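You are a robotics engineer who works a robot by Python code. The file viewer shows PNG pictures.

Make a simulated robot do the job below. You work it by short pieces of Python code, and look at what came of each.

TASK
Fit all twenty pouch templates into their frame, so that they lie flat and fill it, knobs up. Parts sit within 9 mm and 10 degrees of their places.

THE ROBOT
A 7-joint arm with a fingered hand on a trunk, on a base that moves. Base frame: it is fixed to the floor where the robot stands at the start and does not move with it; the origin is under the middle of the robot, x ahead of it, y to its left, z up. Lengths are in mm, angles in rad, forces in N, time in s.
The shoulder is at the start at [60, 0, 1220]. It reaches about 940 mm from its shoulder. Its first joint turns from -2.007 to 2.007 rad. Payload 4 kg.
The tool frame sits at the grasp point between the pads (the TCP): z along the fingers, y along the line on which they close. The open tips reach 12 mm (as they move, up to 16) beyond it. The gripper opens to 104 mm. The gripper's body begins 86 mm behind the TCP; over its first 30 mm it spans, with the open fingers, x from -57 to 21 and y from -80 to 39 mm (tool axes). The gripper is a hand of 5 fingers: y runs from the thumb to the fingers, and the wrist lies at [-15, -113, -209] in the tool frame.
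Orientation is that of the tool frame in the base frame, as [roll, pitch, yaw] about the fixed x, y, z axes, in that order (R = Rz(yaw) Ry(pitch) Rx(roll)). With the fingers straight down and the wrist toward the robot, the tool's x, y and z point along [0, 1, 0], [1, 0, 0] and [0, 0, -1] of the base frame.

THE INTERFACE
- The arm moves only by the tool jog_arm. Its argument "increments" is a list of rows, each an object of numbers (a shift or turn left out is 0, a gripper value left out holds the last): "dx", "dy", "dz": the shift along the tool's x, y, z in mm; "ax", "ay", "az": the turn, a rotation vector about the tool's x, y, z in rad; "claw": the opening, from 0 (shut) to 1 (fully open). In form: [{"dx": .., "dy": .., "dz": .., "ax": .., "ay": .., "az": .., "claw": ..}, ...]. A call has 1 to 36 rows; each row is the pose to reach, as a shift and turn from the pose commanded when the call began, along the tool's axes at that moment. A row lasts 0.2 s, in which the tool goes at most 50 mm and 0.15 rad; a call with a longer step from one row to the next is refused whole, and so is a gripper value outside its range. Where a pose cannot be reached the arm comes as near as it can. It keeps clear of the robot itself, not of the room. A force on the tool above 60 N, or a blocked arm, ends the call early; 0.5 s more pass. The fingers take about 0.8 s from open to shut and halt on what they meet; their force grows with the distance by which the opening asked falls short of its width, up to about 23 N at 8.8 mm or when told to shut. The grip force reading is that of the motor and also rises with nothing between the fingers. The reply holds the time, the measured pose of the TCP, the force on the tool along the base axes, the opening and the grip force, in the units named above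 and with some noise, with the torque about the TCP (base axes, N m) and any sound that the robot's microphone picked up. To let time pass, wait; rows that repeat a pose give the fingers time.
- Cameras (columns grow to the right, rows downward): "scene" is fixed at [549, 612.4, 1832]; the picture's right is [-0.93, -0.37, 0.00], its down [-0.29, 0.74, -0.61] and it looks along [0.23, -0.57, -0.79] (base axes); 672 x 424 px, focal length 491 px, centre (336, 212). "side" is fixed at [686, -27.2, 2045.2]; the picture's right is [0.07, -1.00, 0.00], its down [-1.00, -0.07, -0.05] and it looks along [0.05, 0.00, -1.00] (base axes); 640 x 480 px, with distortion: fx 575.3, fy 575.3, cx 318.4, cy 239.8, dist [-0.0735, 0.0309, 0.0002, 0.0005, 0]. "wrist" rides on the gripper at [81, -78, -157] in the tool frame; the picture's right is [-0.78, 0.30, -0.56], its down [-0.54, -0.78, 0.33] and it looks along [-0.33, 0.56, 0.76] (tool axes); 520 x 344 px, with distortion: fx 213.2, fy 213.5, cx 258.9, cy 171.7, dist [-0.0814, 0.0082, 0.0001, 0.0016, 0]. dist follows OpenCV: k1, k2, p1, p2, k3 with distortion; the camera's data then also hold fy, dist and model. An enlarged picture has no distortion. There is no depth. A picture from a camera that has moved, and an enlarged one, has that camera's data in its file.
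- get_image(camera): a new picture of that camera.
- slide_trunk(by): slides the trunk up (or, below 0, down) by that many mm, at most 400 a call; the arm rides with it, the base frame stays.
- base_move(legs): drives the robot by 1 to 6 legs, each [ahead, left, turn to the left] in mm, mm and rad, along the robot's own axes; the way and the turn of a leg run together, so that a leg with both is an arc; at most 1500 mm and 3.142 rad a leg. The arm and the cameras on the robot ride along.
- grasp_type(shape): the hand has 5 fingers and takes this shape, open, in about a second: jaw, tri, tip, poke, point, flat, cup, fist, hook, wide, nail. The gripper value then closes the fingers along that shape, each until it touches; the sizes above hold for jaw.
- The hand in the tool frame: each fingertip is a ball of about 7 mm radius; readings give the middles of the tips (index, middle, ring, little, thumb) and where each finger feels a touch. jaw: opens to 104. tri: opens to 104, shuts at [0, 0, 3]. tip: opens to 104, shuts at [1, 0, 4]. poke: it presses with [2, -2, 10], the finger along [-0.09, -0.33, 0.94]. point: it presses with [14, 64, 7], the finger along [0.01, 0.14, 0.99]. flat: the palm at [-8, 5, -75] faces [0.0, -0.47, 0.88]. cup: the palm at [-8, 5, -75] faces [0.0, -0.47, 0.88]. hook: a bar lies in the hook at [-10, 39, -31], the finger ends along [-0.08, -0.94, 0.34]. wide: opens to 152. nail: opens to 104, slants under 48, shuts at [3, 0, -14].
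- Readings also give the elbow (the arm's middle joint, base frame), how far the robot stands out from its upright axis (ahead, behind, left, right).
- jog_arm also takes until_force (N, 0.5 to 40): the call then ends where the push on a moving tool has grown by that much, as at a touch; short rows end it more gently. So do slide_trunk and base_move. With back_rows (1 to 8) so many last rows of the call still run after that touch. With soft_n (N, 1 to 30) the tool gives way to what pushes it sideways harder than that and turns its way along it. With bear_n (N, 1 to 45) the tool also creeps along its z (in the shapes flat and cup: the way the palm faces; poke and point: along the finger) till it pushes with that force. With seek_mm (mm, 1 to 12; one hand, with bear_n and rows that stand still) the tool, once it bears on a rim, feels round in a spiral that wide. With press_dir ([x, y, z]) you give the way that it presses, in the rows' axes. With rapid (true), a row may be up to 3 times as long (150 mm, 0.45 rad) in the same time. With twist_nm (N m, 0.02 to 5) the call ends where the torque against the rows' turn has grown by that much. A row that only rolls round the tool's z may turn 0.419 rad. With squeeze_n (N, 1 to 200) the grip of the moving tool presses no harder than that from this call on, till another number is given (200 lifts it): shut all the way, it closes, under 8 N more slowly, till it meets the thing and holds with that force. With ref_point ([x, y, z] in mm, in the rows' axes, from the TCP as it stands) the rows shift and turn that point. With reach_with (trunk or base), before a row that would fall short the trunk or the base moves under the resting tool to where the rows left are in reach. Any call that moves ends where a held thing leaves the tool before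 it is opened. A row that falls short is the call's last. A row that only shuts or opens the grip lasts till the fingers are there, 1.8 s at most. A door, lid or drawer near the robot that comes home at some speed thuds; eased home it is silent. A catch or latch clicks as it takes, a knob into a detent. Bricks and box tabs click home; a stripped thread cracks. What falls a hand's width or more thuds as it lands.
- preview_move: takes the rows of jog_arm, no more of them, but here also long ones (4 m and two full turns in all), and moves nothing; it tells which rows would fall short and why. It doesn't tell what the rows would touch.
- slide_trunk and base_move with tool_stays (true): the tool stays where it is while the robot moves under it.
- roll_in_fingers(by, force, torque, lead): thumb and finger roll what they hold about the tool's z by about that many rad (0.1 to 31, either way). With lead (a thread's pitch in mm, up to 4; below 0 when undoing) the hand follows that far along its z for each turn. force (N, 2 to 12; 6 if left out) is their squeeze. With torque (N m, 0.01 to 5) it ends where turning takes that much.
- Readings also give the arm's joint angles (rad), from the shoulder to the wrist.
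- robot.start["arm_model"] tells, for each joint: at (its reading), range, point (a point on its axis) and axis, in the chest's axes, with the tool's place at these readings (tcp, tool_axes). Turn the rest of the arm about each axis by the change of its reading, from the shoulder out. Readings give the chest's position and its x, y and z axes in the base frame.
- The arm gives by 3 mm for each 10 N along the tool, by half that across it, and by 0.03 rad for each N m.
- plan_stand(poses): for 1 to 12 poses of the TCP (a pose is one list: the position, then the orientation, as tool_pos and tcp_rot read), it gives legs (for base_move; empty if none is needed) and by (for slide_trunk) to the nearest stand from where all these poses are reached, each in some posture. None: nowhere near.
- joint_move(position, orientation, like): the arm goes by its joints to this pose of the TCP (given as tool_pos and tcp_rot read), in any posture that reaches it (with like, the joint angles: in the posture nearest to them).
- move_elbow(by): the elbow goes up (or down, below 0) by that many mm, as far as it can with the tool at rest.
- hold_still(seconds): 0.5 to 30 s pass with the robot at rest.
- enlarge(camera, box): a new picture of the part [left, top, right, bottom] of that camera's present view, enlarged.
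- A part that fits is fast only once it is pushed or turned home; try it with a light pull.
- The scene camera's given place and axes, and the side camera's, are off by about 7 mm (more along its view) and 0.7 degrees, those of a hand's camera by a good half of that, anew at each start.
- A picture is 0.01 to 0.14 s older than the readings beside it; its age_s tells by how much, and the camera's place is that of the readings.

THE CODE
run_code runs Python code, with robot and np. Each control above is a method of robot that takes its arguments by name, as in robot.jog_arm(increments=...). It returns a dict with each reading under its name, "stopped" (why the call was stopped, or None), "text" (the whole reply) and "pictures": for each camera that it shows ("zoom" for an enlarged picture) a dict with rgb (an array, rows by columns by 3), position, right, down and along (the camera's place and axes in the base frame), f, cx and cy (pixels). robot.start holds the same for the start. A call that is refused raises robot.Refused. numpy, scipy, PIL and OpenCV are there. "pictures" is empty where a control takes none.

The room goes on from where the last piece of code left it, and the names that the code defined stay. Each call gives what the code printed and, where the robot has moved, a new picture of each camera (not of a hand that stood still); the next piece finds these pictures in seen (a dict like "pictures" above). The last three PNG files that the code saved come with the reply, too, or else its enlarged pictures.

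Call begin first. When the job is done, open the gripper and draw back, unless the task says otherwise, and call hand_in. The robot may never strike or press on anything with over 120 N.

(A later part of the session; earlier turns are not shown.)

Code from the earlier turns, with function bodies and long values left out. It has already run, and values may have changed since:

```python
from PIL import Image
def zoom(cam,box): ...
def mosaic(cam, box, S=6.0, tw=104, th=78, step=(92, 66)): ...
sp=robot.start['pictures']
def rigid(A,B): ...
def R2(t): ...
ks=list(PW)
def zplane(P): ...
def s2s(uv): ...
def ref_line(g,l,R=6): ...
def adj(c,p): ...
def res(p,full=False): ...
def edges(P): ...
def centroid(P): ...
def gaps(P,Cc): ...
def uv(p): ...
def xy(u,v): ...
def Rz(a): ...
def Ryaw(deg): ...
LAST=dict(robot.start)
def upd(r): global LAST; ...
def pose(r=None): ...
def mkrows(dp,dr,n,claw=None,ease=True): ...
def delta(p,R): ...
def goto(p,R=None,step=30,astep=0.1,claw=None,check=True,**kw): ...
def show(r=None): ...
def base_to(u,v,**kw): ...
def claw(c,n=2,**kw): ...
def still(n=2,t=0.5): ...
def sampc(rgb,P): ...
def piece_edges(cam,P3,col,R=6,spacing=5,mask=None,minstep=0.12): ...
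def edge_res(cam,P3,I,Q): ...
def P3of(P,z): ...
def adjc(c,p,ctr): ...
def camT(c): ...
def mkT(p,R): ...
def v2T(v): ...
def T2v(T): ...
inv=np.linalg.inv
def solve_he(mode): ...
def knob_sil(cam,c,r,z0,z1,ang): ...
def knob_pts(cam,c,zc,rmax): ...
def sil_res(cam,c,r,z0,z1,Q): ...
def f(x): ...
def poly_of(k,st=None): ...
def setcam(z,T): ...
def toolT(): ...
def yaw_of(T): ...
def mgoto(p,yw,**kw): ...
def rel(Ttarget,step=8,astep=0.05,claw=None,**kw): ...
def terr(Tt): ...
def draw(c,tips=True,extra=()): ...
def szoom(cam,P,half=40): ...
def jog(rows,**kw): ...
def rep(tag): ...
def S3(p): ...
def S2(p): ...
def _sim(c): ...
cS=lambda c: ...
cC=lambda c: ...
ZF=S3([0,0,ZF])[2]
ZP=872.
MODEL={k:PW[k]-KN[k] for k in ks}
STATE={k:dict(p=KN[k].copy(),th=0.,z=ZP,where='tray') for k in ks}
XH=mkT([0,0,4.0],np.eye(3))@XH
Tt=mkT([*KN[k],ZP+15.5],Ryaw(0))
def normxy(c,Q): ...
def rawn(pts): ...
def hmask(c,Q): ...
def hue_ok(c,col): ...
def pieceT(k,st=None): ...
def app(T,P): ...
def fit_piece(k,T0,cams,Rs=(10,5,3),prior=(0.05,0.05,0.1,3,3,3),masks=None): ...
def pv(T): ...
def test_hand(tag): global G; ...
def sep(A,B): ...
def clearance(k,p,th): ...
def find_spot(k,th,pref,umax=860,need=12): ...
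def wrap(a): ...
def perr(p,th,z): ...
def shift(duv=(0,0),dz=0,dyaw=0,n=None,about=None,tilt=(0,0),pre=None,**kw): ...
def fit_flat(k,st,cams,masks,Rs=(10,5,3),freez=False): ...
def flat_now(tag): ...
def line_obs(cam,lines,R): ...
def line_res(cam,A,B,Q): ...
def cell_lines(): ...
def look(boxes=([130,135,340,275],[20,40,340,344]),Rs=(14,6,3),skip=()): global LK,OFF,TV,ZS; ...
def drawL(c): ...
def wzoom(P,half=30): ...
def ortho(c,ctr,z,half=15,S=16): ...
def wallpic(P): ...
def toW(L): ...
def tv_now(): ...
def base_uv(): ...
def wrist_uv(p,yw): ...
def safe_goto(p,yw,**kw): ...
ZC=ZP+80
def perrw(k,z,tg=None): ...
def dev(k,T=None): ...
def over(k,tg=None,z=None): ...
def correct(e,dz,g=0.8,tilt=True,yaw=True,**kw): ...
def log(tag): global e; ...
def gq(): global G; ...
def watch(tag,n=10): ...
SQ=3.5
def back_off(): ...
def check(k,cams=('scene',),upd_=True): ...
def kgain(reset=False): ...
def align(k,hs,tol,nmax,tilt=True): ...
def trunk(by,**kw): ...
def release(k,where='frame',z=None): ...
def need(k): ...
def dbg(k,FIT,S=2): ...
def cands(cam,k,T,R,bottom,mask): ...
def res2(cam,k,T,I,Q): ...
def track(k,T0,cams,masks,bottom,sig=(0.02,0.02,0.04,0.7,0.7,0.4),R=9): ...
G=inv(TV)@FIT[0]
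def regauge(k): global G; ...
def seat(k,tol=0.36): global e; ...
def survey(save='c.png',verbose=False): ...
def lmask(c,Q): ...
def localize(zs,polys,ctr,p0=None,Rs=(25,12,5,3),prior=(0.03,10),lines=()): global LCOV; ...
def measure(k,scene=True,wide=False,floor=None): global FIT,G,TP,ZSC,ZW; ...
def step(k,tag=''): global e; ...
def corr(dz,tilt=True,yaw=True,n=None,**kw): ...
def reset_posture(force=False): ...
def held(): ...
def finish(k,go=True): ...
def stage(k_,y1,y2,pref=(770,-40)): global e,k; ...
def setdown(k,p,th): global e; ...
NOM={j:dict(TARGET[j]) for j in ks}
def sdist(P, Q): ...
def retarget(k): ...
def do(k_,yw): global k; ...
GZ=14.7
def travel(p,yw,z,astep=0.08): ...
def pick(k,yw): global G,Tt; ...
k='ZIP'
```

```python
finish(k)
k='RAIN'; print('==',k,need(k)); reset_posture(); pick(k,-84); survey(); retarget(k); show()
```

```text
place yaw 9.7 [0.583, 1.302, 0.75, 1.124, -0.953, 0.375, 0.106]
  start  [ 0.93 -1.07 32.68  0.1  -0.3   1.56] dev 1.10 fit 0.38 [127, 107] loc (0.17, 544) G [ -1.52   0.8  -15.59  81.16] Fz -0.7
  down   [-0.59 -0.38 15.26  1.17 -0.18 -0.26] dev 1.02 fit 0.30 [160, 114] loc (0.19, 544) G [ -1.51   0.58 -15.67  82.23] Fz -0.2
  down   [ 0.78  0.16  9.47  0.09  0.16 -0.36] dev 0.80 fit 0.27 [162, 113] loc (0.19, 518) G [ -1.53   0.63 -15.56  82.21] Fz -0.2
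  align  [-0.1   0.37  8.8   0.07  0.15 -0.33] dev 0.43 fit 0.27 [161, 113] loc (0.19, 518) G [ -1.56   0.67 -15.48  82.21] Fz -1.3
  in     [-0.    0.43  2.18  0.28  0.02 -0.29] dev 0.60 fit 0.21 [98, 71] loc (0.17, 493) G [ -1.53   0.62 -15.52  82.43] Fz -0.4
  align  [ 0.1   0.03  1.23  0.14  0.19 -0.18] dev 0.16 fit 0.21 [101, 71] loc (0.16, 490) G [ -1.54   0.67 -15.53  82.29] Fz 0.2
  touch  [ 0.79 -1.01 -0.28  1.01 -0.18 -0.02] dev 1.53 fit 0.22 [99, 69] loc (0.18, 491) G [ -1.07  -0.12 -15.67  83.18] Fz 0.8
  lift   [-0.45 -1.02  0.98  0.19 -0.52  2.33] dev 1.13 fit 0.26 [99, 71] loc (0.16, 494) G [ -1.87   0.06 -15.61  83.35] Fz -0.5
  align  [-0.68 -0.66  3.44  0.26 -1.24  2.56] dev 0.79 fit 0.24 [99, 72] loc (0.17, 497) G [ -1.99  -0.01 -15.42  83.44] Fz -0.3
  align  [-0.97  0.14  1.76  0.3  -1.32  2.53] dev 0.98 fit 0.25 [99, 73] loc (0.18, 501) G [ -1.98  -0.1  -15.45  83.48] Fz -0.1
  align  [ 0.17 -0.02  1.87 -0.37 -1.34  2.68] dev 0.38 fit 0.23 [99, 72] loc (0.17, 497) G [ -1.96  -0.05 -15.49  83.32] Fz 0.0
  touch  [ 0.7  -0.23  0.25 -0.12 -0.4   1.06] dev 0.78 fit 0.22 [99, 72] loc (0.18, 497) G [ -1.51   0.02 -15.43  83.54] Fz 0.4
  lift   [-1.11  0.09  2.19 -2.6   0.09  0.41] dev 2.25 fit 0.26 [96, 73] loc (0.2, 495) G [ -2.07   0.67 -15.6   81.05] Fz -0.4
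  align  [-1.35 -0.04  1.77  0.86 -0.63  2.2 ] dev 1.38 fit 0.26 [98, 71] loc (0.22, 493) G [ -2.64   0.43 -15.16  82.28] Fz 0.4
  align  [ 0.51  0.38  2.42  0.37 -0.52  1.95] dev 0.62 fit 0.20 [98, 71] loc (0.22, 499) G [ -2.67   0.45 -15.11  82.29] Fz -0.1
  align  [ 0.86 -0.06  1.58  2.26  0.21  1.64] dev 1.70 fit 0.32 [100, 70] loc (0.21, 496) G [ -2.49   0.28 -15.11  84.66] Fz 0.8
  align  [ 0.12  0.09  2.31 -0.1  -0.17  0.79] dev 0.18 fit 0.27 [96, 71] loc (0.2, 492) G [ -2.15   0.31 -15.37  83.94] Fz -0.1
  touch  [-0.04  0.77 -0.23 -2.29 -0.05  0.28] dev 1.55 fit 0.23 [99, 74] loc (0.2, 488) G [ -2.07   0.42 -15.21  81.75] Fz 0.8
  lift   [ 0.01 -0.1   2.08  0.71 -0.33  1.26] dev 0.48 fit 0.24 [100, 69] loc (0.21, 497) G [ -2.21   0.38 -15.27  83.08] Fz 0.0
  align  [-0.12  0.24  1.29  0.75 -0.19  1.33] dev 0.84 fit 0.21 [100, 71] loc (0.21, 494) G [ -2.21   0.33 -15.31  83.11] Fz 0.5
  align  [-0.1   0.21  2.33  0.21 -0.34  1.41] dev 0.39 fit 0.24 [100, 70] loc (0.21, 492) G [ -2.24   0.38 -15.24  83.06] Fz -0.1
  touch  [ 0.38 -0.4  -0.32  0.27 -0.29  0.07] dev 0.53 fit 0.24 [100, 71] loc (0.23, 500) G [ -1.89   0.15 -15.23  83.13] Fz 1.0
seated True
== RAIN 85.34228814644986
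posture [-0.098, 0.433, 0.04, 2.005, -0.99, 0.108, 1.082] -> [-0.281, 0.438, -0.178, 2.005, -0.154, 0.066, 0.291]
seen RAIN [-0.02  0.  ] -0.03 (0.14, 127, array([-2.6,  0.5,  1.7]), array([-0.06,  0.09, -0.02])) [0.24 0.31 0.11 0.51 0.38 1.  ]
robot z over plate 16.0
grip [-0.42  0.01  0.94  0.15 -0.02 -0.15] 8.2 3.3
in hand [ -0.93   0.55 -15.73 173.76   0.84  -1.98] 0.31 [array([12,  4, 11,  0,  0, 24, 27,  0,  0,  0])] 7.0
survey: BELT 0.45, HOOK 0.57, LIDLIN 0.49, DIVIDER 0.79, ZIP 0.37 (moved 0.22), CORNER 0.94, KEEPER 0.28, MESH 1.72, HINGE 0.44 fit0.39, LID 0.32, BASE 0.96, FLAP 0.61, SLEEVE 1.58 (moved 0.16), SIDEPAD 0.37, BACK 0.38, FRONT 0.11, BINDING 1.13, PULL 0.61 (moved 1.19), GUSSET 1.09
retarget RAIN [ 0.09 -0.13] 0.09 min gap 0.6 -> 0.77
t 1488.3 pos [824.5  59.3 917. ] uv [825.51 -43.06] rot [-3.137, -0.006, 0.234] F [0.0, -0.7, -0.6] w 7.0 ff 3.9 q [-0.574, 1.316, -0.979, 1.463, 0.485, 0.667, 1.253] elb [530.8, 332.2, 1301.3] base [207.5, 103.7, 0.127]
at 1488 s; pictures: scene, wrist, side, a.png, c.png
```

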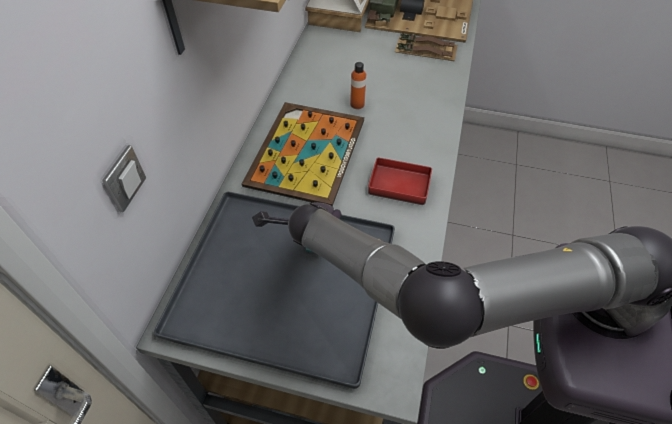

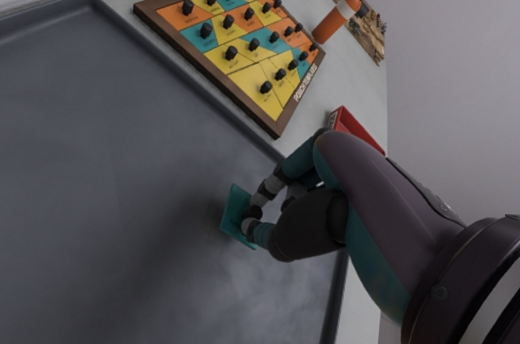

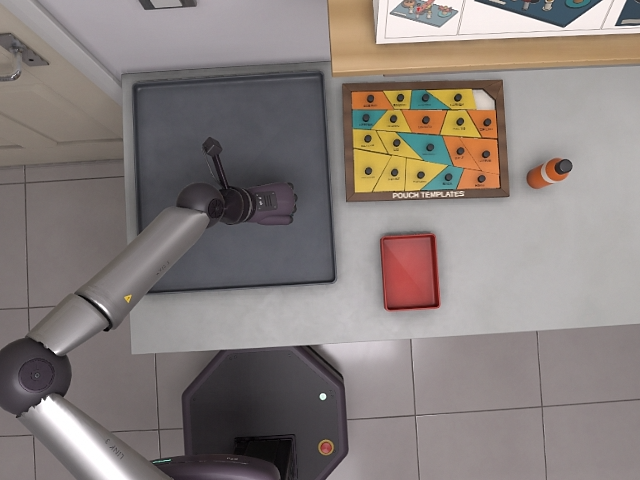

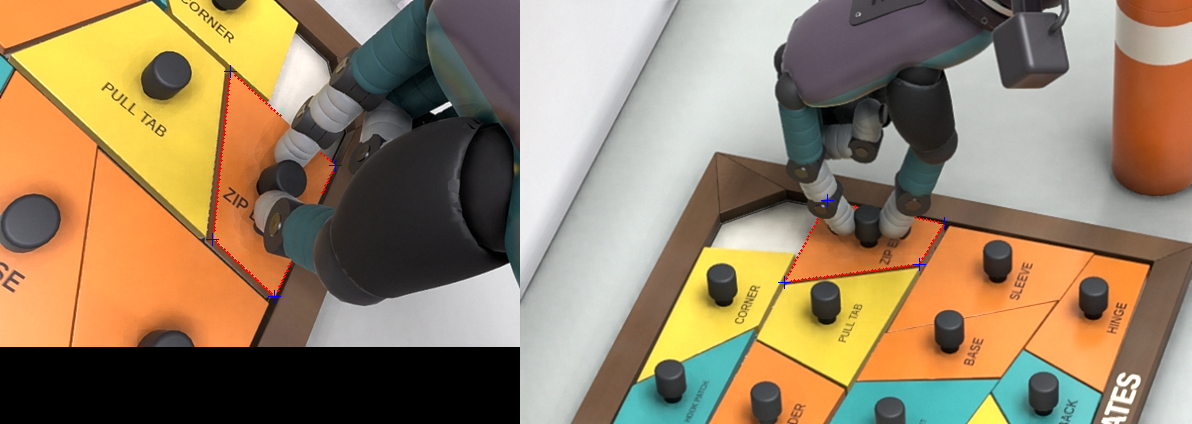

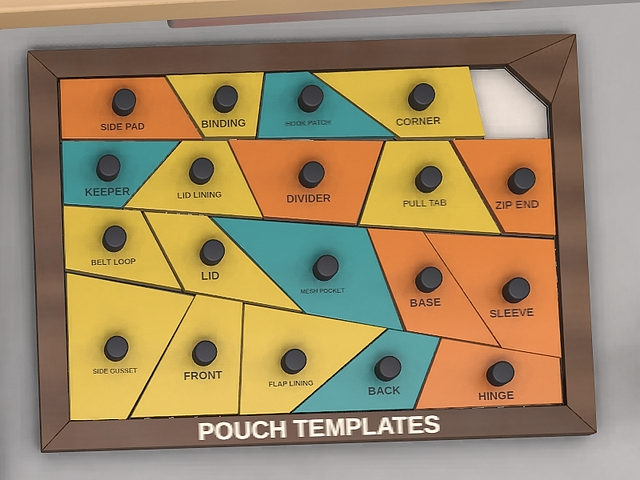

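```python
seat.__defaults__=(0.65,)
finish(k)
```

```text
place yaw 1.5 [0.325, 1.299, 0.375, 0.86, -0.377, 0.394, -0.066]
  start  [ 4.02 -0.04 32.35 -1.72 -1.09  2.17] dev 4.72 fit 0.44 [62, 77] loc (0.16, 425) G [ -1.21   0.91 -16.09 171.58] Fz 0.8
  down   [-0.06 -0.11 17.19 -0.76 -1.06 -0.49] dev 0.35 fit 0.37 [67, 68] loc (0.16, 450) G [ -1.28   1.11 -15.45 171.22] Fz 0.3
  down   [-0.08 -0.14  9.75  0.07 -0.21 -0.77] dev 0.17 fit 0.34 [68, 72] loc (0.16, 419) G [ -1.35   1.1  -15.38 171.55] Fz -0.2
  in     [ 0.1  -0.78  2.34  0.14 -0.31 -0.72] dev 0.83 fit 0.21 [65, 51] loc (0.15, 420) G [ -1.28   1.01 -15.46 171.63] Fz -0.2
  align  [ 0.05 -0.05  1.07  0.25 -0.12 -0.78] dev 0.14 fit 0.20 [65, 51] loc (0.16, 423) G [ -1.17   0.94 -15.64 171.73] Fz 0.2
  touch  [ 0.16 -0.56 -0.09  0.32 -0.14 -0.32] dev 0.68 fit 0.18 [64, 52] loc (0.15, 418) G [ -1.26   0.79 -15.34 171.8 ] Fz 0.3
seated True
at 1514 s; pictures: scene, wrist, side, a.png
```

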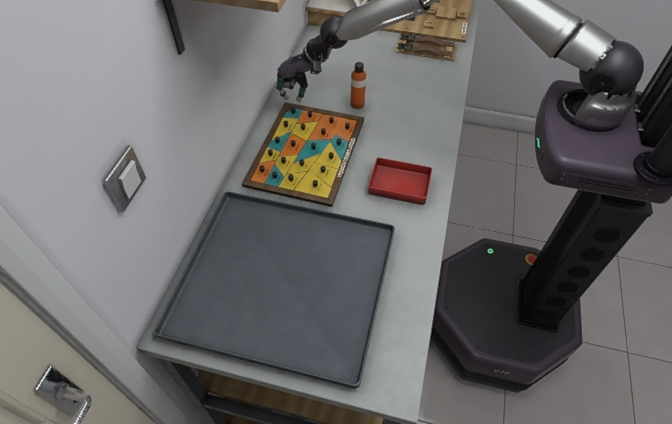

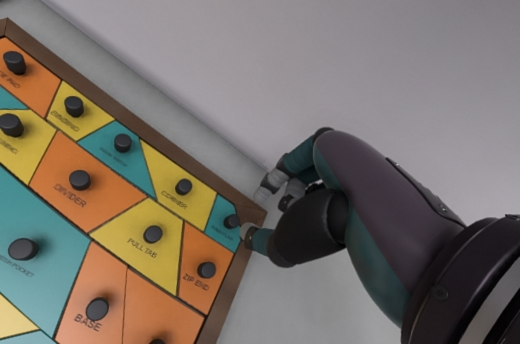

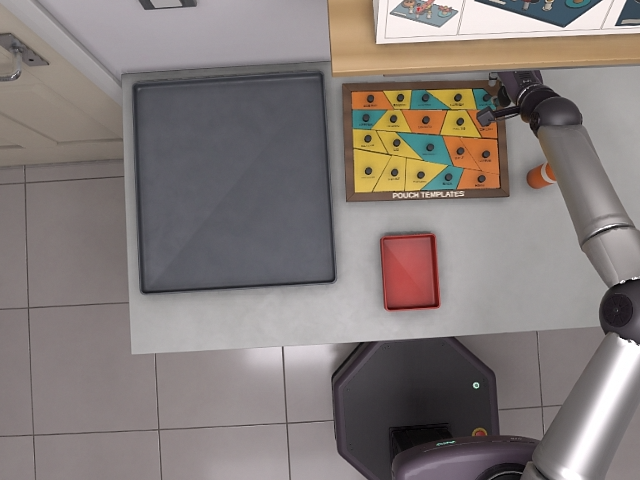

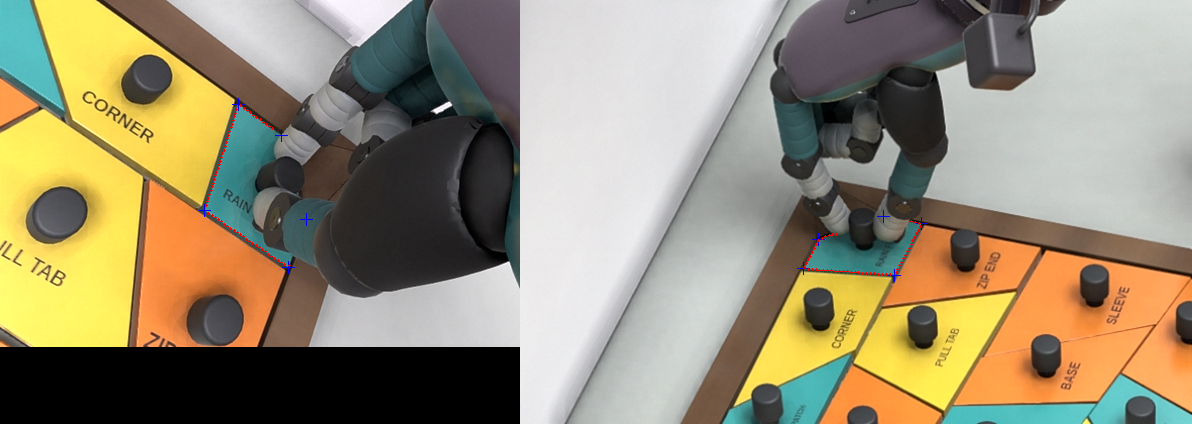

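```python
T=tv_now(); safe_goto([*T[:2,3],ZC+60],yaw_of(T)); safe_goto([*xy(900,-360),ZP+200],0); safe_goto([*xy(720,-330),ZP+220],0)
r=base_to(170,-150); claw(1.0,4); still(1,2); show()
survey(save=None)
tS=[cS(zoom('side',b)) for b in ([340,75,446,155],[410,75,516,155],[340,128,446,208],[410,125,516,205])]
tC=[cC(zoom('scene',b)) for b in ([255,98,371,171],[238,135,354,208])]
for j in ks:
    o=fit_piece(j,pieceT(j),tS+tC,Rs=(5,3),prior=(0.1,0.1,0.1,3,3,5),masks=[None]*6); v=pv(o[0]); P=app(o[0],P3of(MODEL[j],0))[:,2]-ZF
    print(j.ljust(8),'off mm %.1f'%np.linalg.norm(v[:2]-NOM[j]['p']),'deg %.1f'%np.degrees(wrap(np.radians(v[3])-NOM[j]['th'])),'top over floor %.1f..%.1f'%(P.min(),P.max()))
Image.fromarray(mosaic('side',[335,70,520,210])['rgb']).save('a.png')
Image.fromarray(np.vstack([t['rgb'] for t in tC])).save('b.png')
now=robot.get_image(camera='side')['pictures']['side']['rgb']; Image.fromarray(np.hstack([sp['side']['rgb'],now])).save('c.png')
```

```text
t 1528.8 pos [ 665.5    0.1 1090.3] uv [660.41 -82.16] rot [3.141, 0.007, 1.698] F [-0.4, -0.3, 0.0] w 99.2 ff 0.1 q [-0.321, 0.255, -0.19, 2.154, -0.449, 0.108, 0.578] elb [322.9, -77.0, 1558.3] base [183.6, -123.4, 0.127]
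survey: RAIN 0.84 (moved 0.40), BELT 0.45, HOOK 0.57, LIDLIN 0.50, DIVIDER 0.79, ZIP 0.42, CORNER 0.86, KEEPER 0.27, MESH 1.72, HINGE 0.44 fit0.39, LID 0.32, BASE 0.96, FLAP 0.60, SLEEVE 1.57, SIDEPAD 0.38, BACK 0.38, FRONT 0.11, BINDING 1.13, PULL 0.61, GUSSET 1.09
RAIN     off mm 0.9 deg 0.3 top over floor 5.6..5.7
BELT     off mm 0.5 deg -0.0 top over floor 5.6..6.0
HOOK     off mm 0.6 deg 0.5 top over floor 5.2..5.8
LIDLIN   off mm 0.1 deg -0.4 top over floor 5.4..6.2
DIVIDER  off mm 1.0 deg -0.7 top over floor 5.4..6.0
ZIP      off mm 0.5 deg 0.3 top over floor 5.0..5.5
CORNER   off mm 0.5 deg 0.7 top over floor 5.2..5.7
KEEPER   off mm 0.1 deg -0.3 top over floor 5.5..6.1
MESH     off mm 1.4 deg -0.5 top over floor 5.3..5.8
HINGE    off mm 0.9 deg 0.4 top over floor 4.9..6.4
LID      off mm 0.3 deg -0.0 top over floor 5.5..5.7
BASE     off mm 1.2 deg 0.6 top over floor 4.4..5.5
FLAP     off mm 0.6 deg 0.1 top over floor 5.3..6.0
SLEEVE   off mm 1.6 deg 0.8 top over floor 5.7..6.6
SIDEPAD  off mm 0.3 deg -0.4 top over floor 5.4..5.9
BACK     off mm 1.1 deg 0.0 top over floor 5.7..6.4
FRONT    off mm 0.0 deg 0.1 top over floor 5.6..6.1
BINDING  off mm 1.1 deg 0.1 top over floor 5.4..5.8
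PULL     off mm 0.8 deg -0.1 top over floor 5.1..5.9
GUSSET   off mm 1.0 deg -0.6 top over floor 5.3..5.9
at 1529 s; pictures: scene, wrist, side, a.png, b.png, c.png
```

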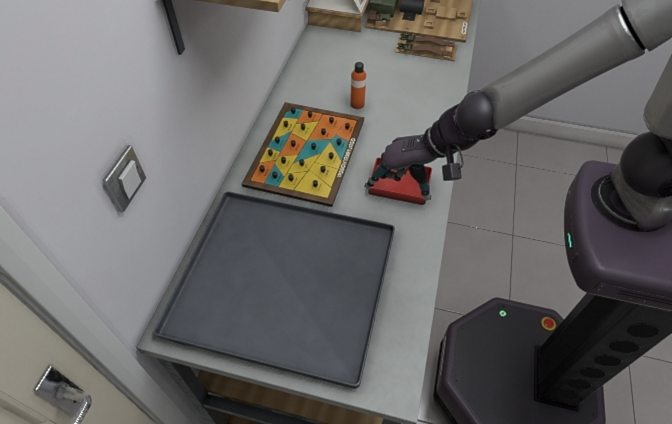

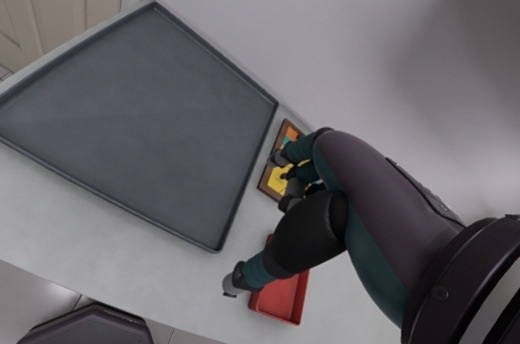

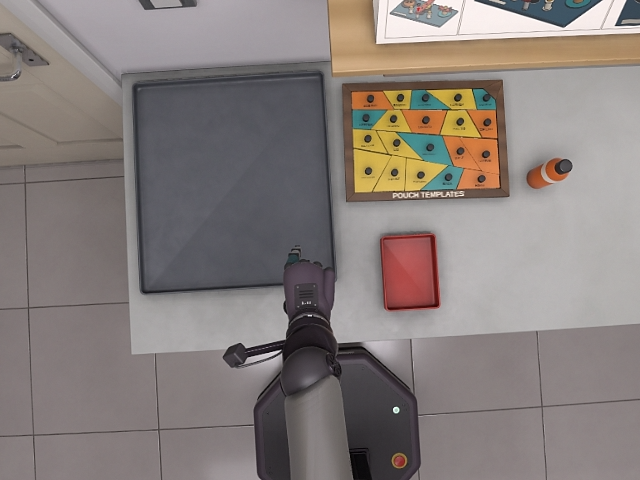

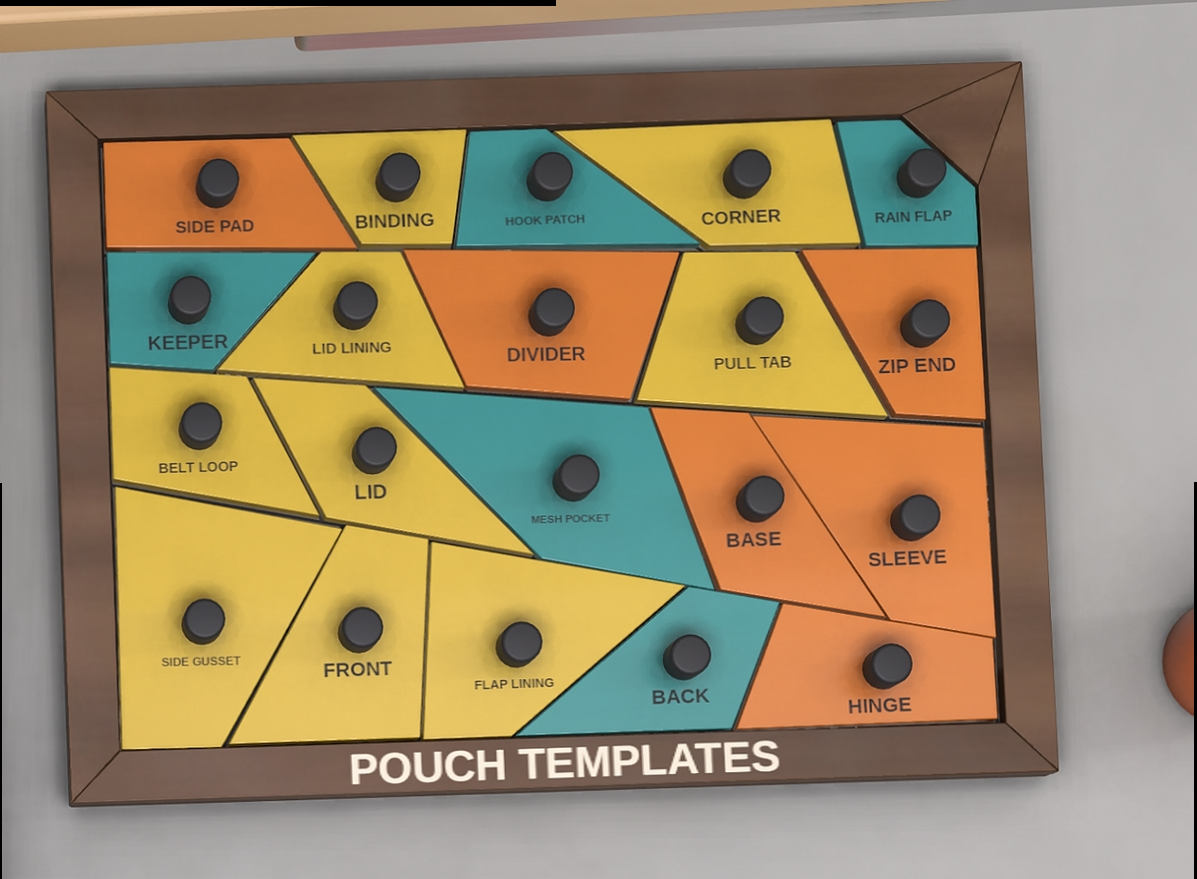

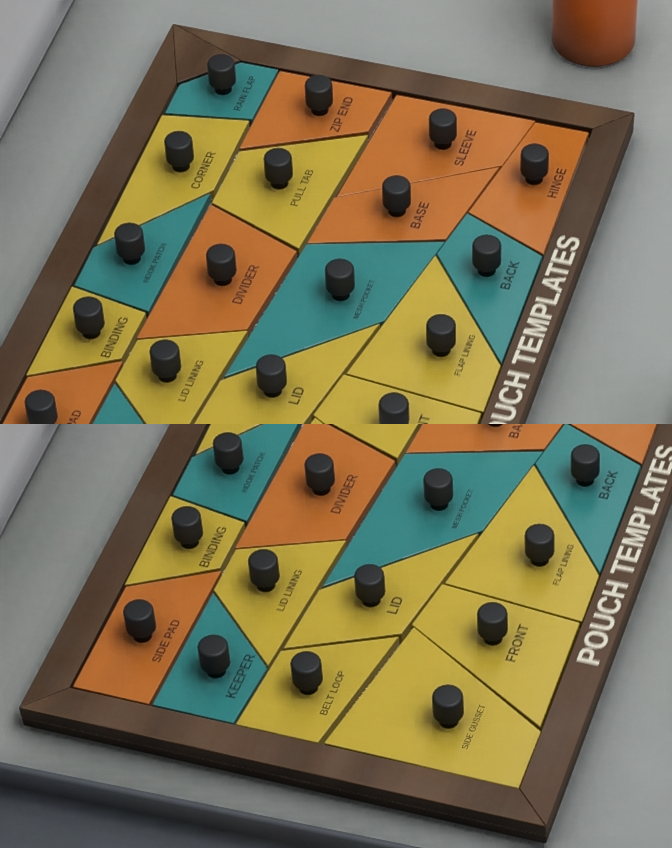

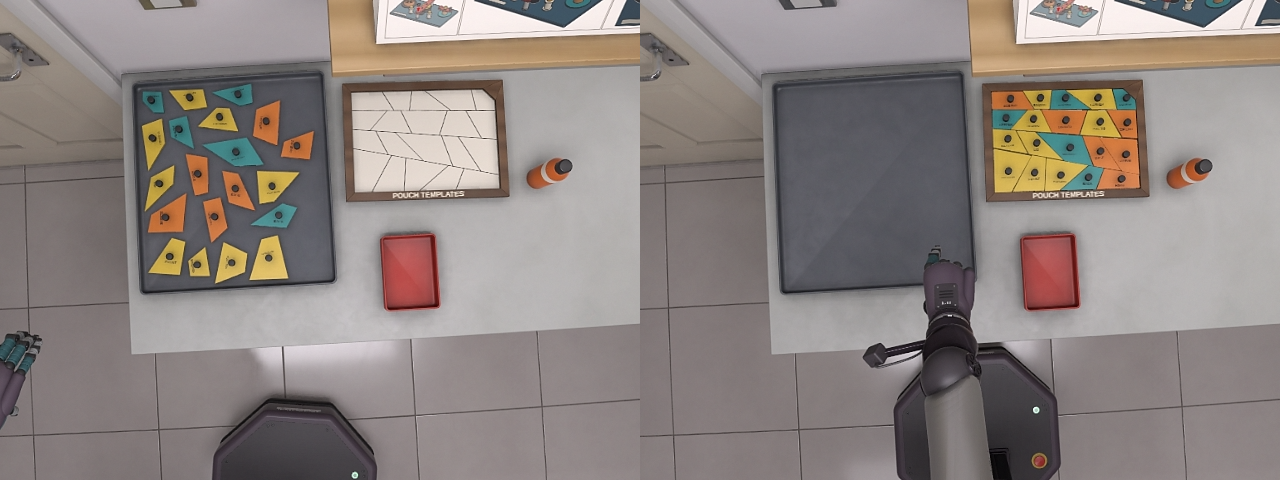

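Request:
hand_in()

```text
Handed in.
```

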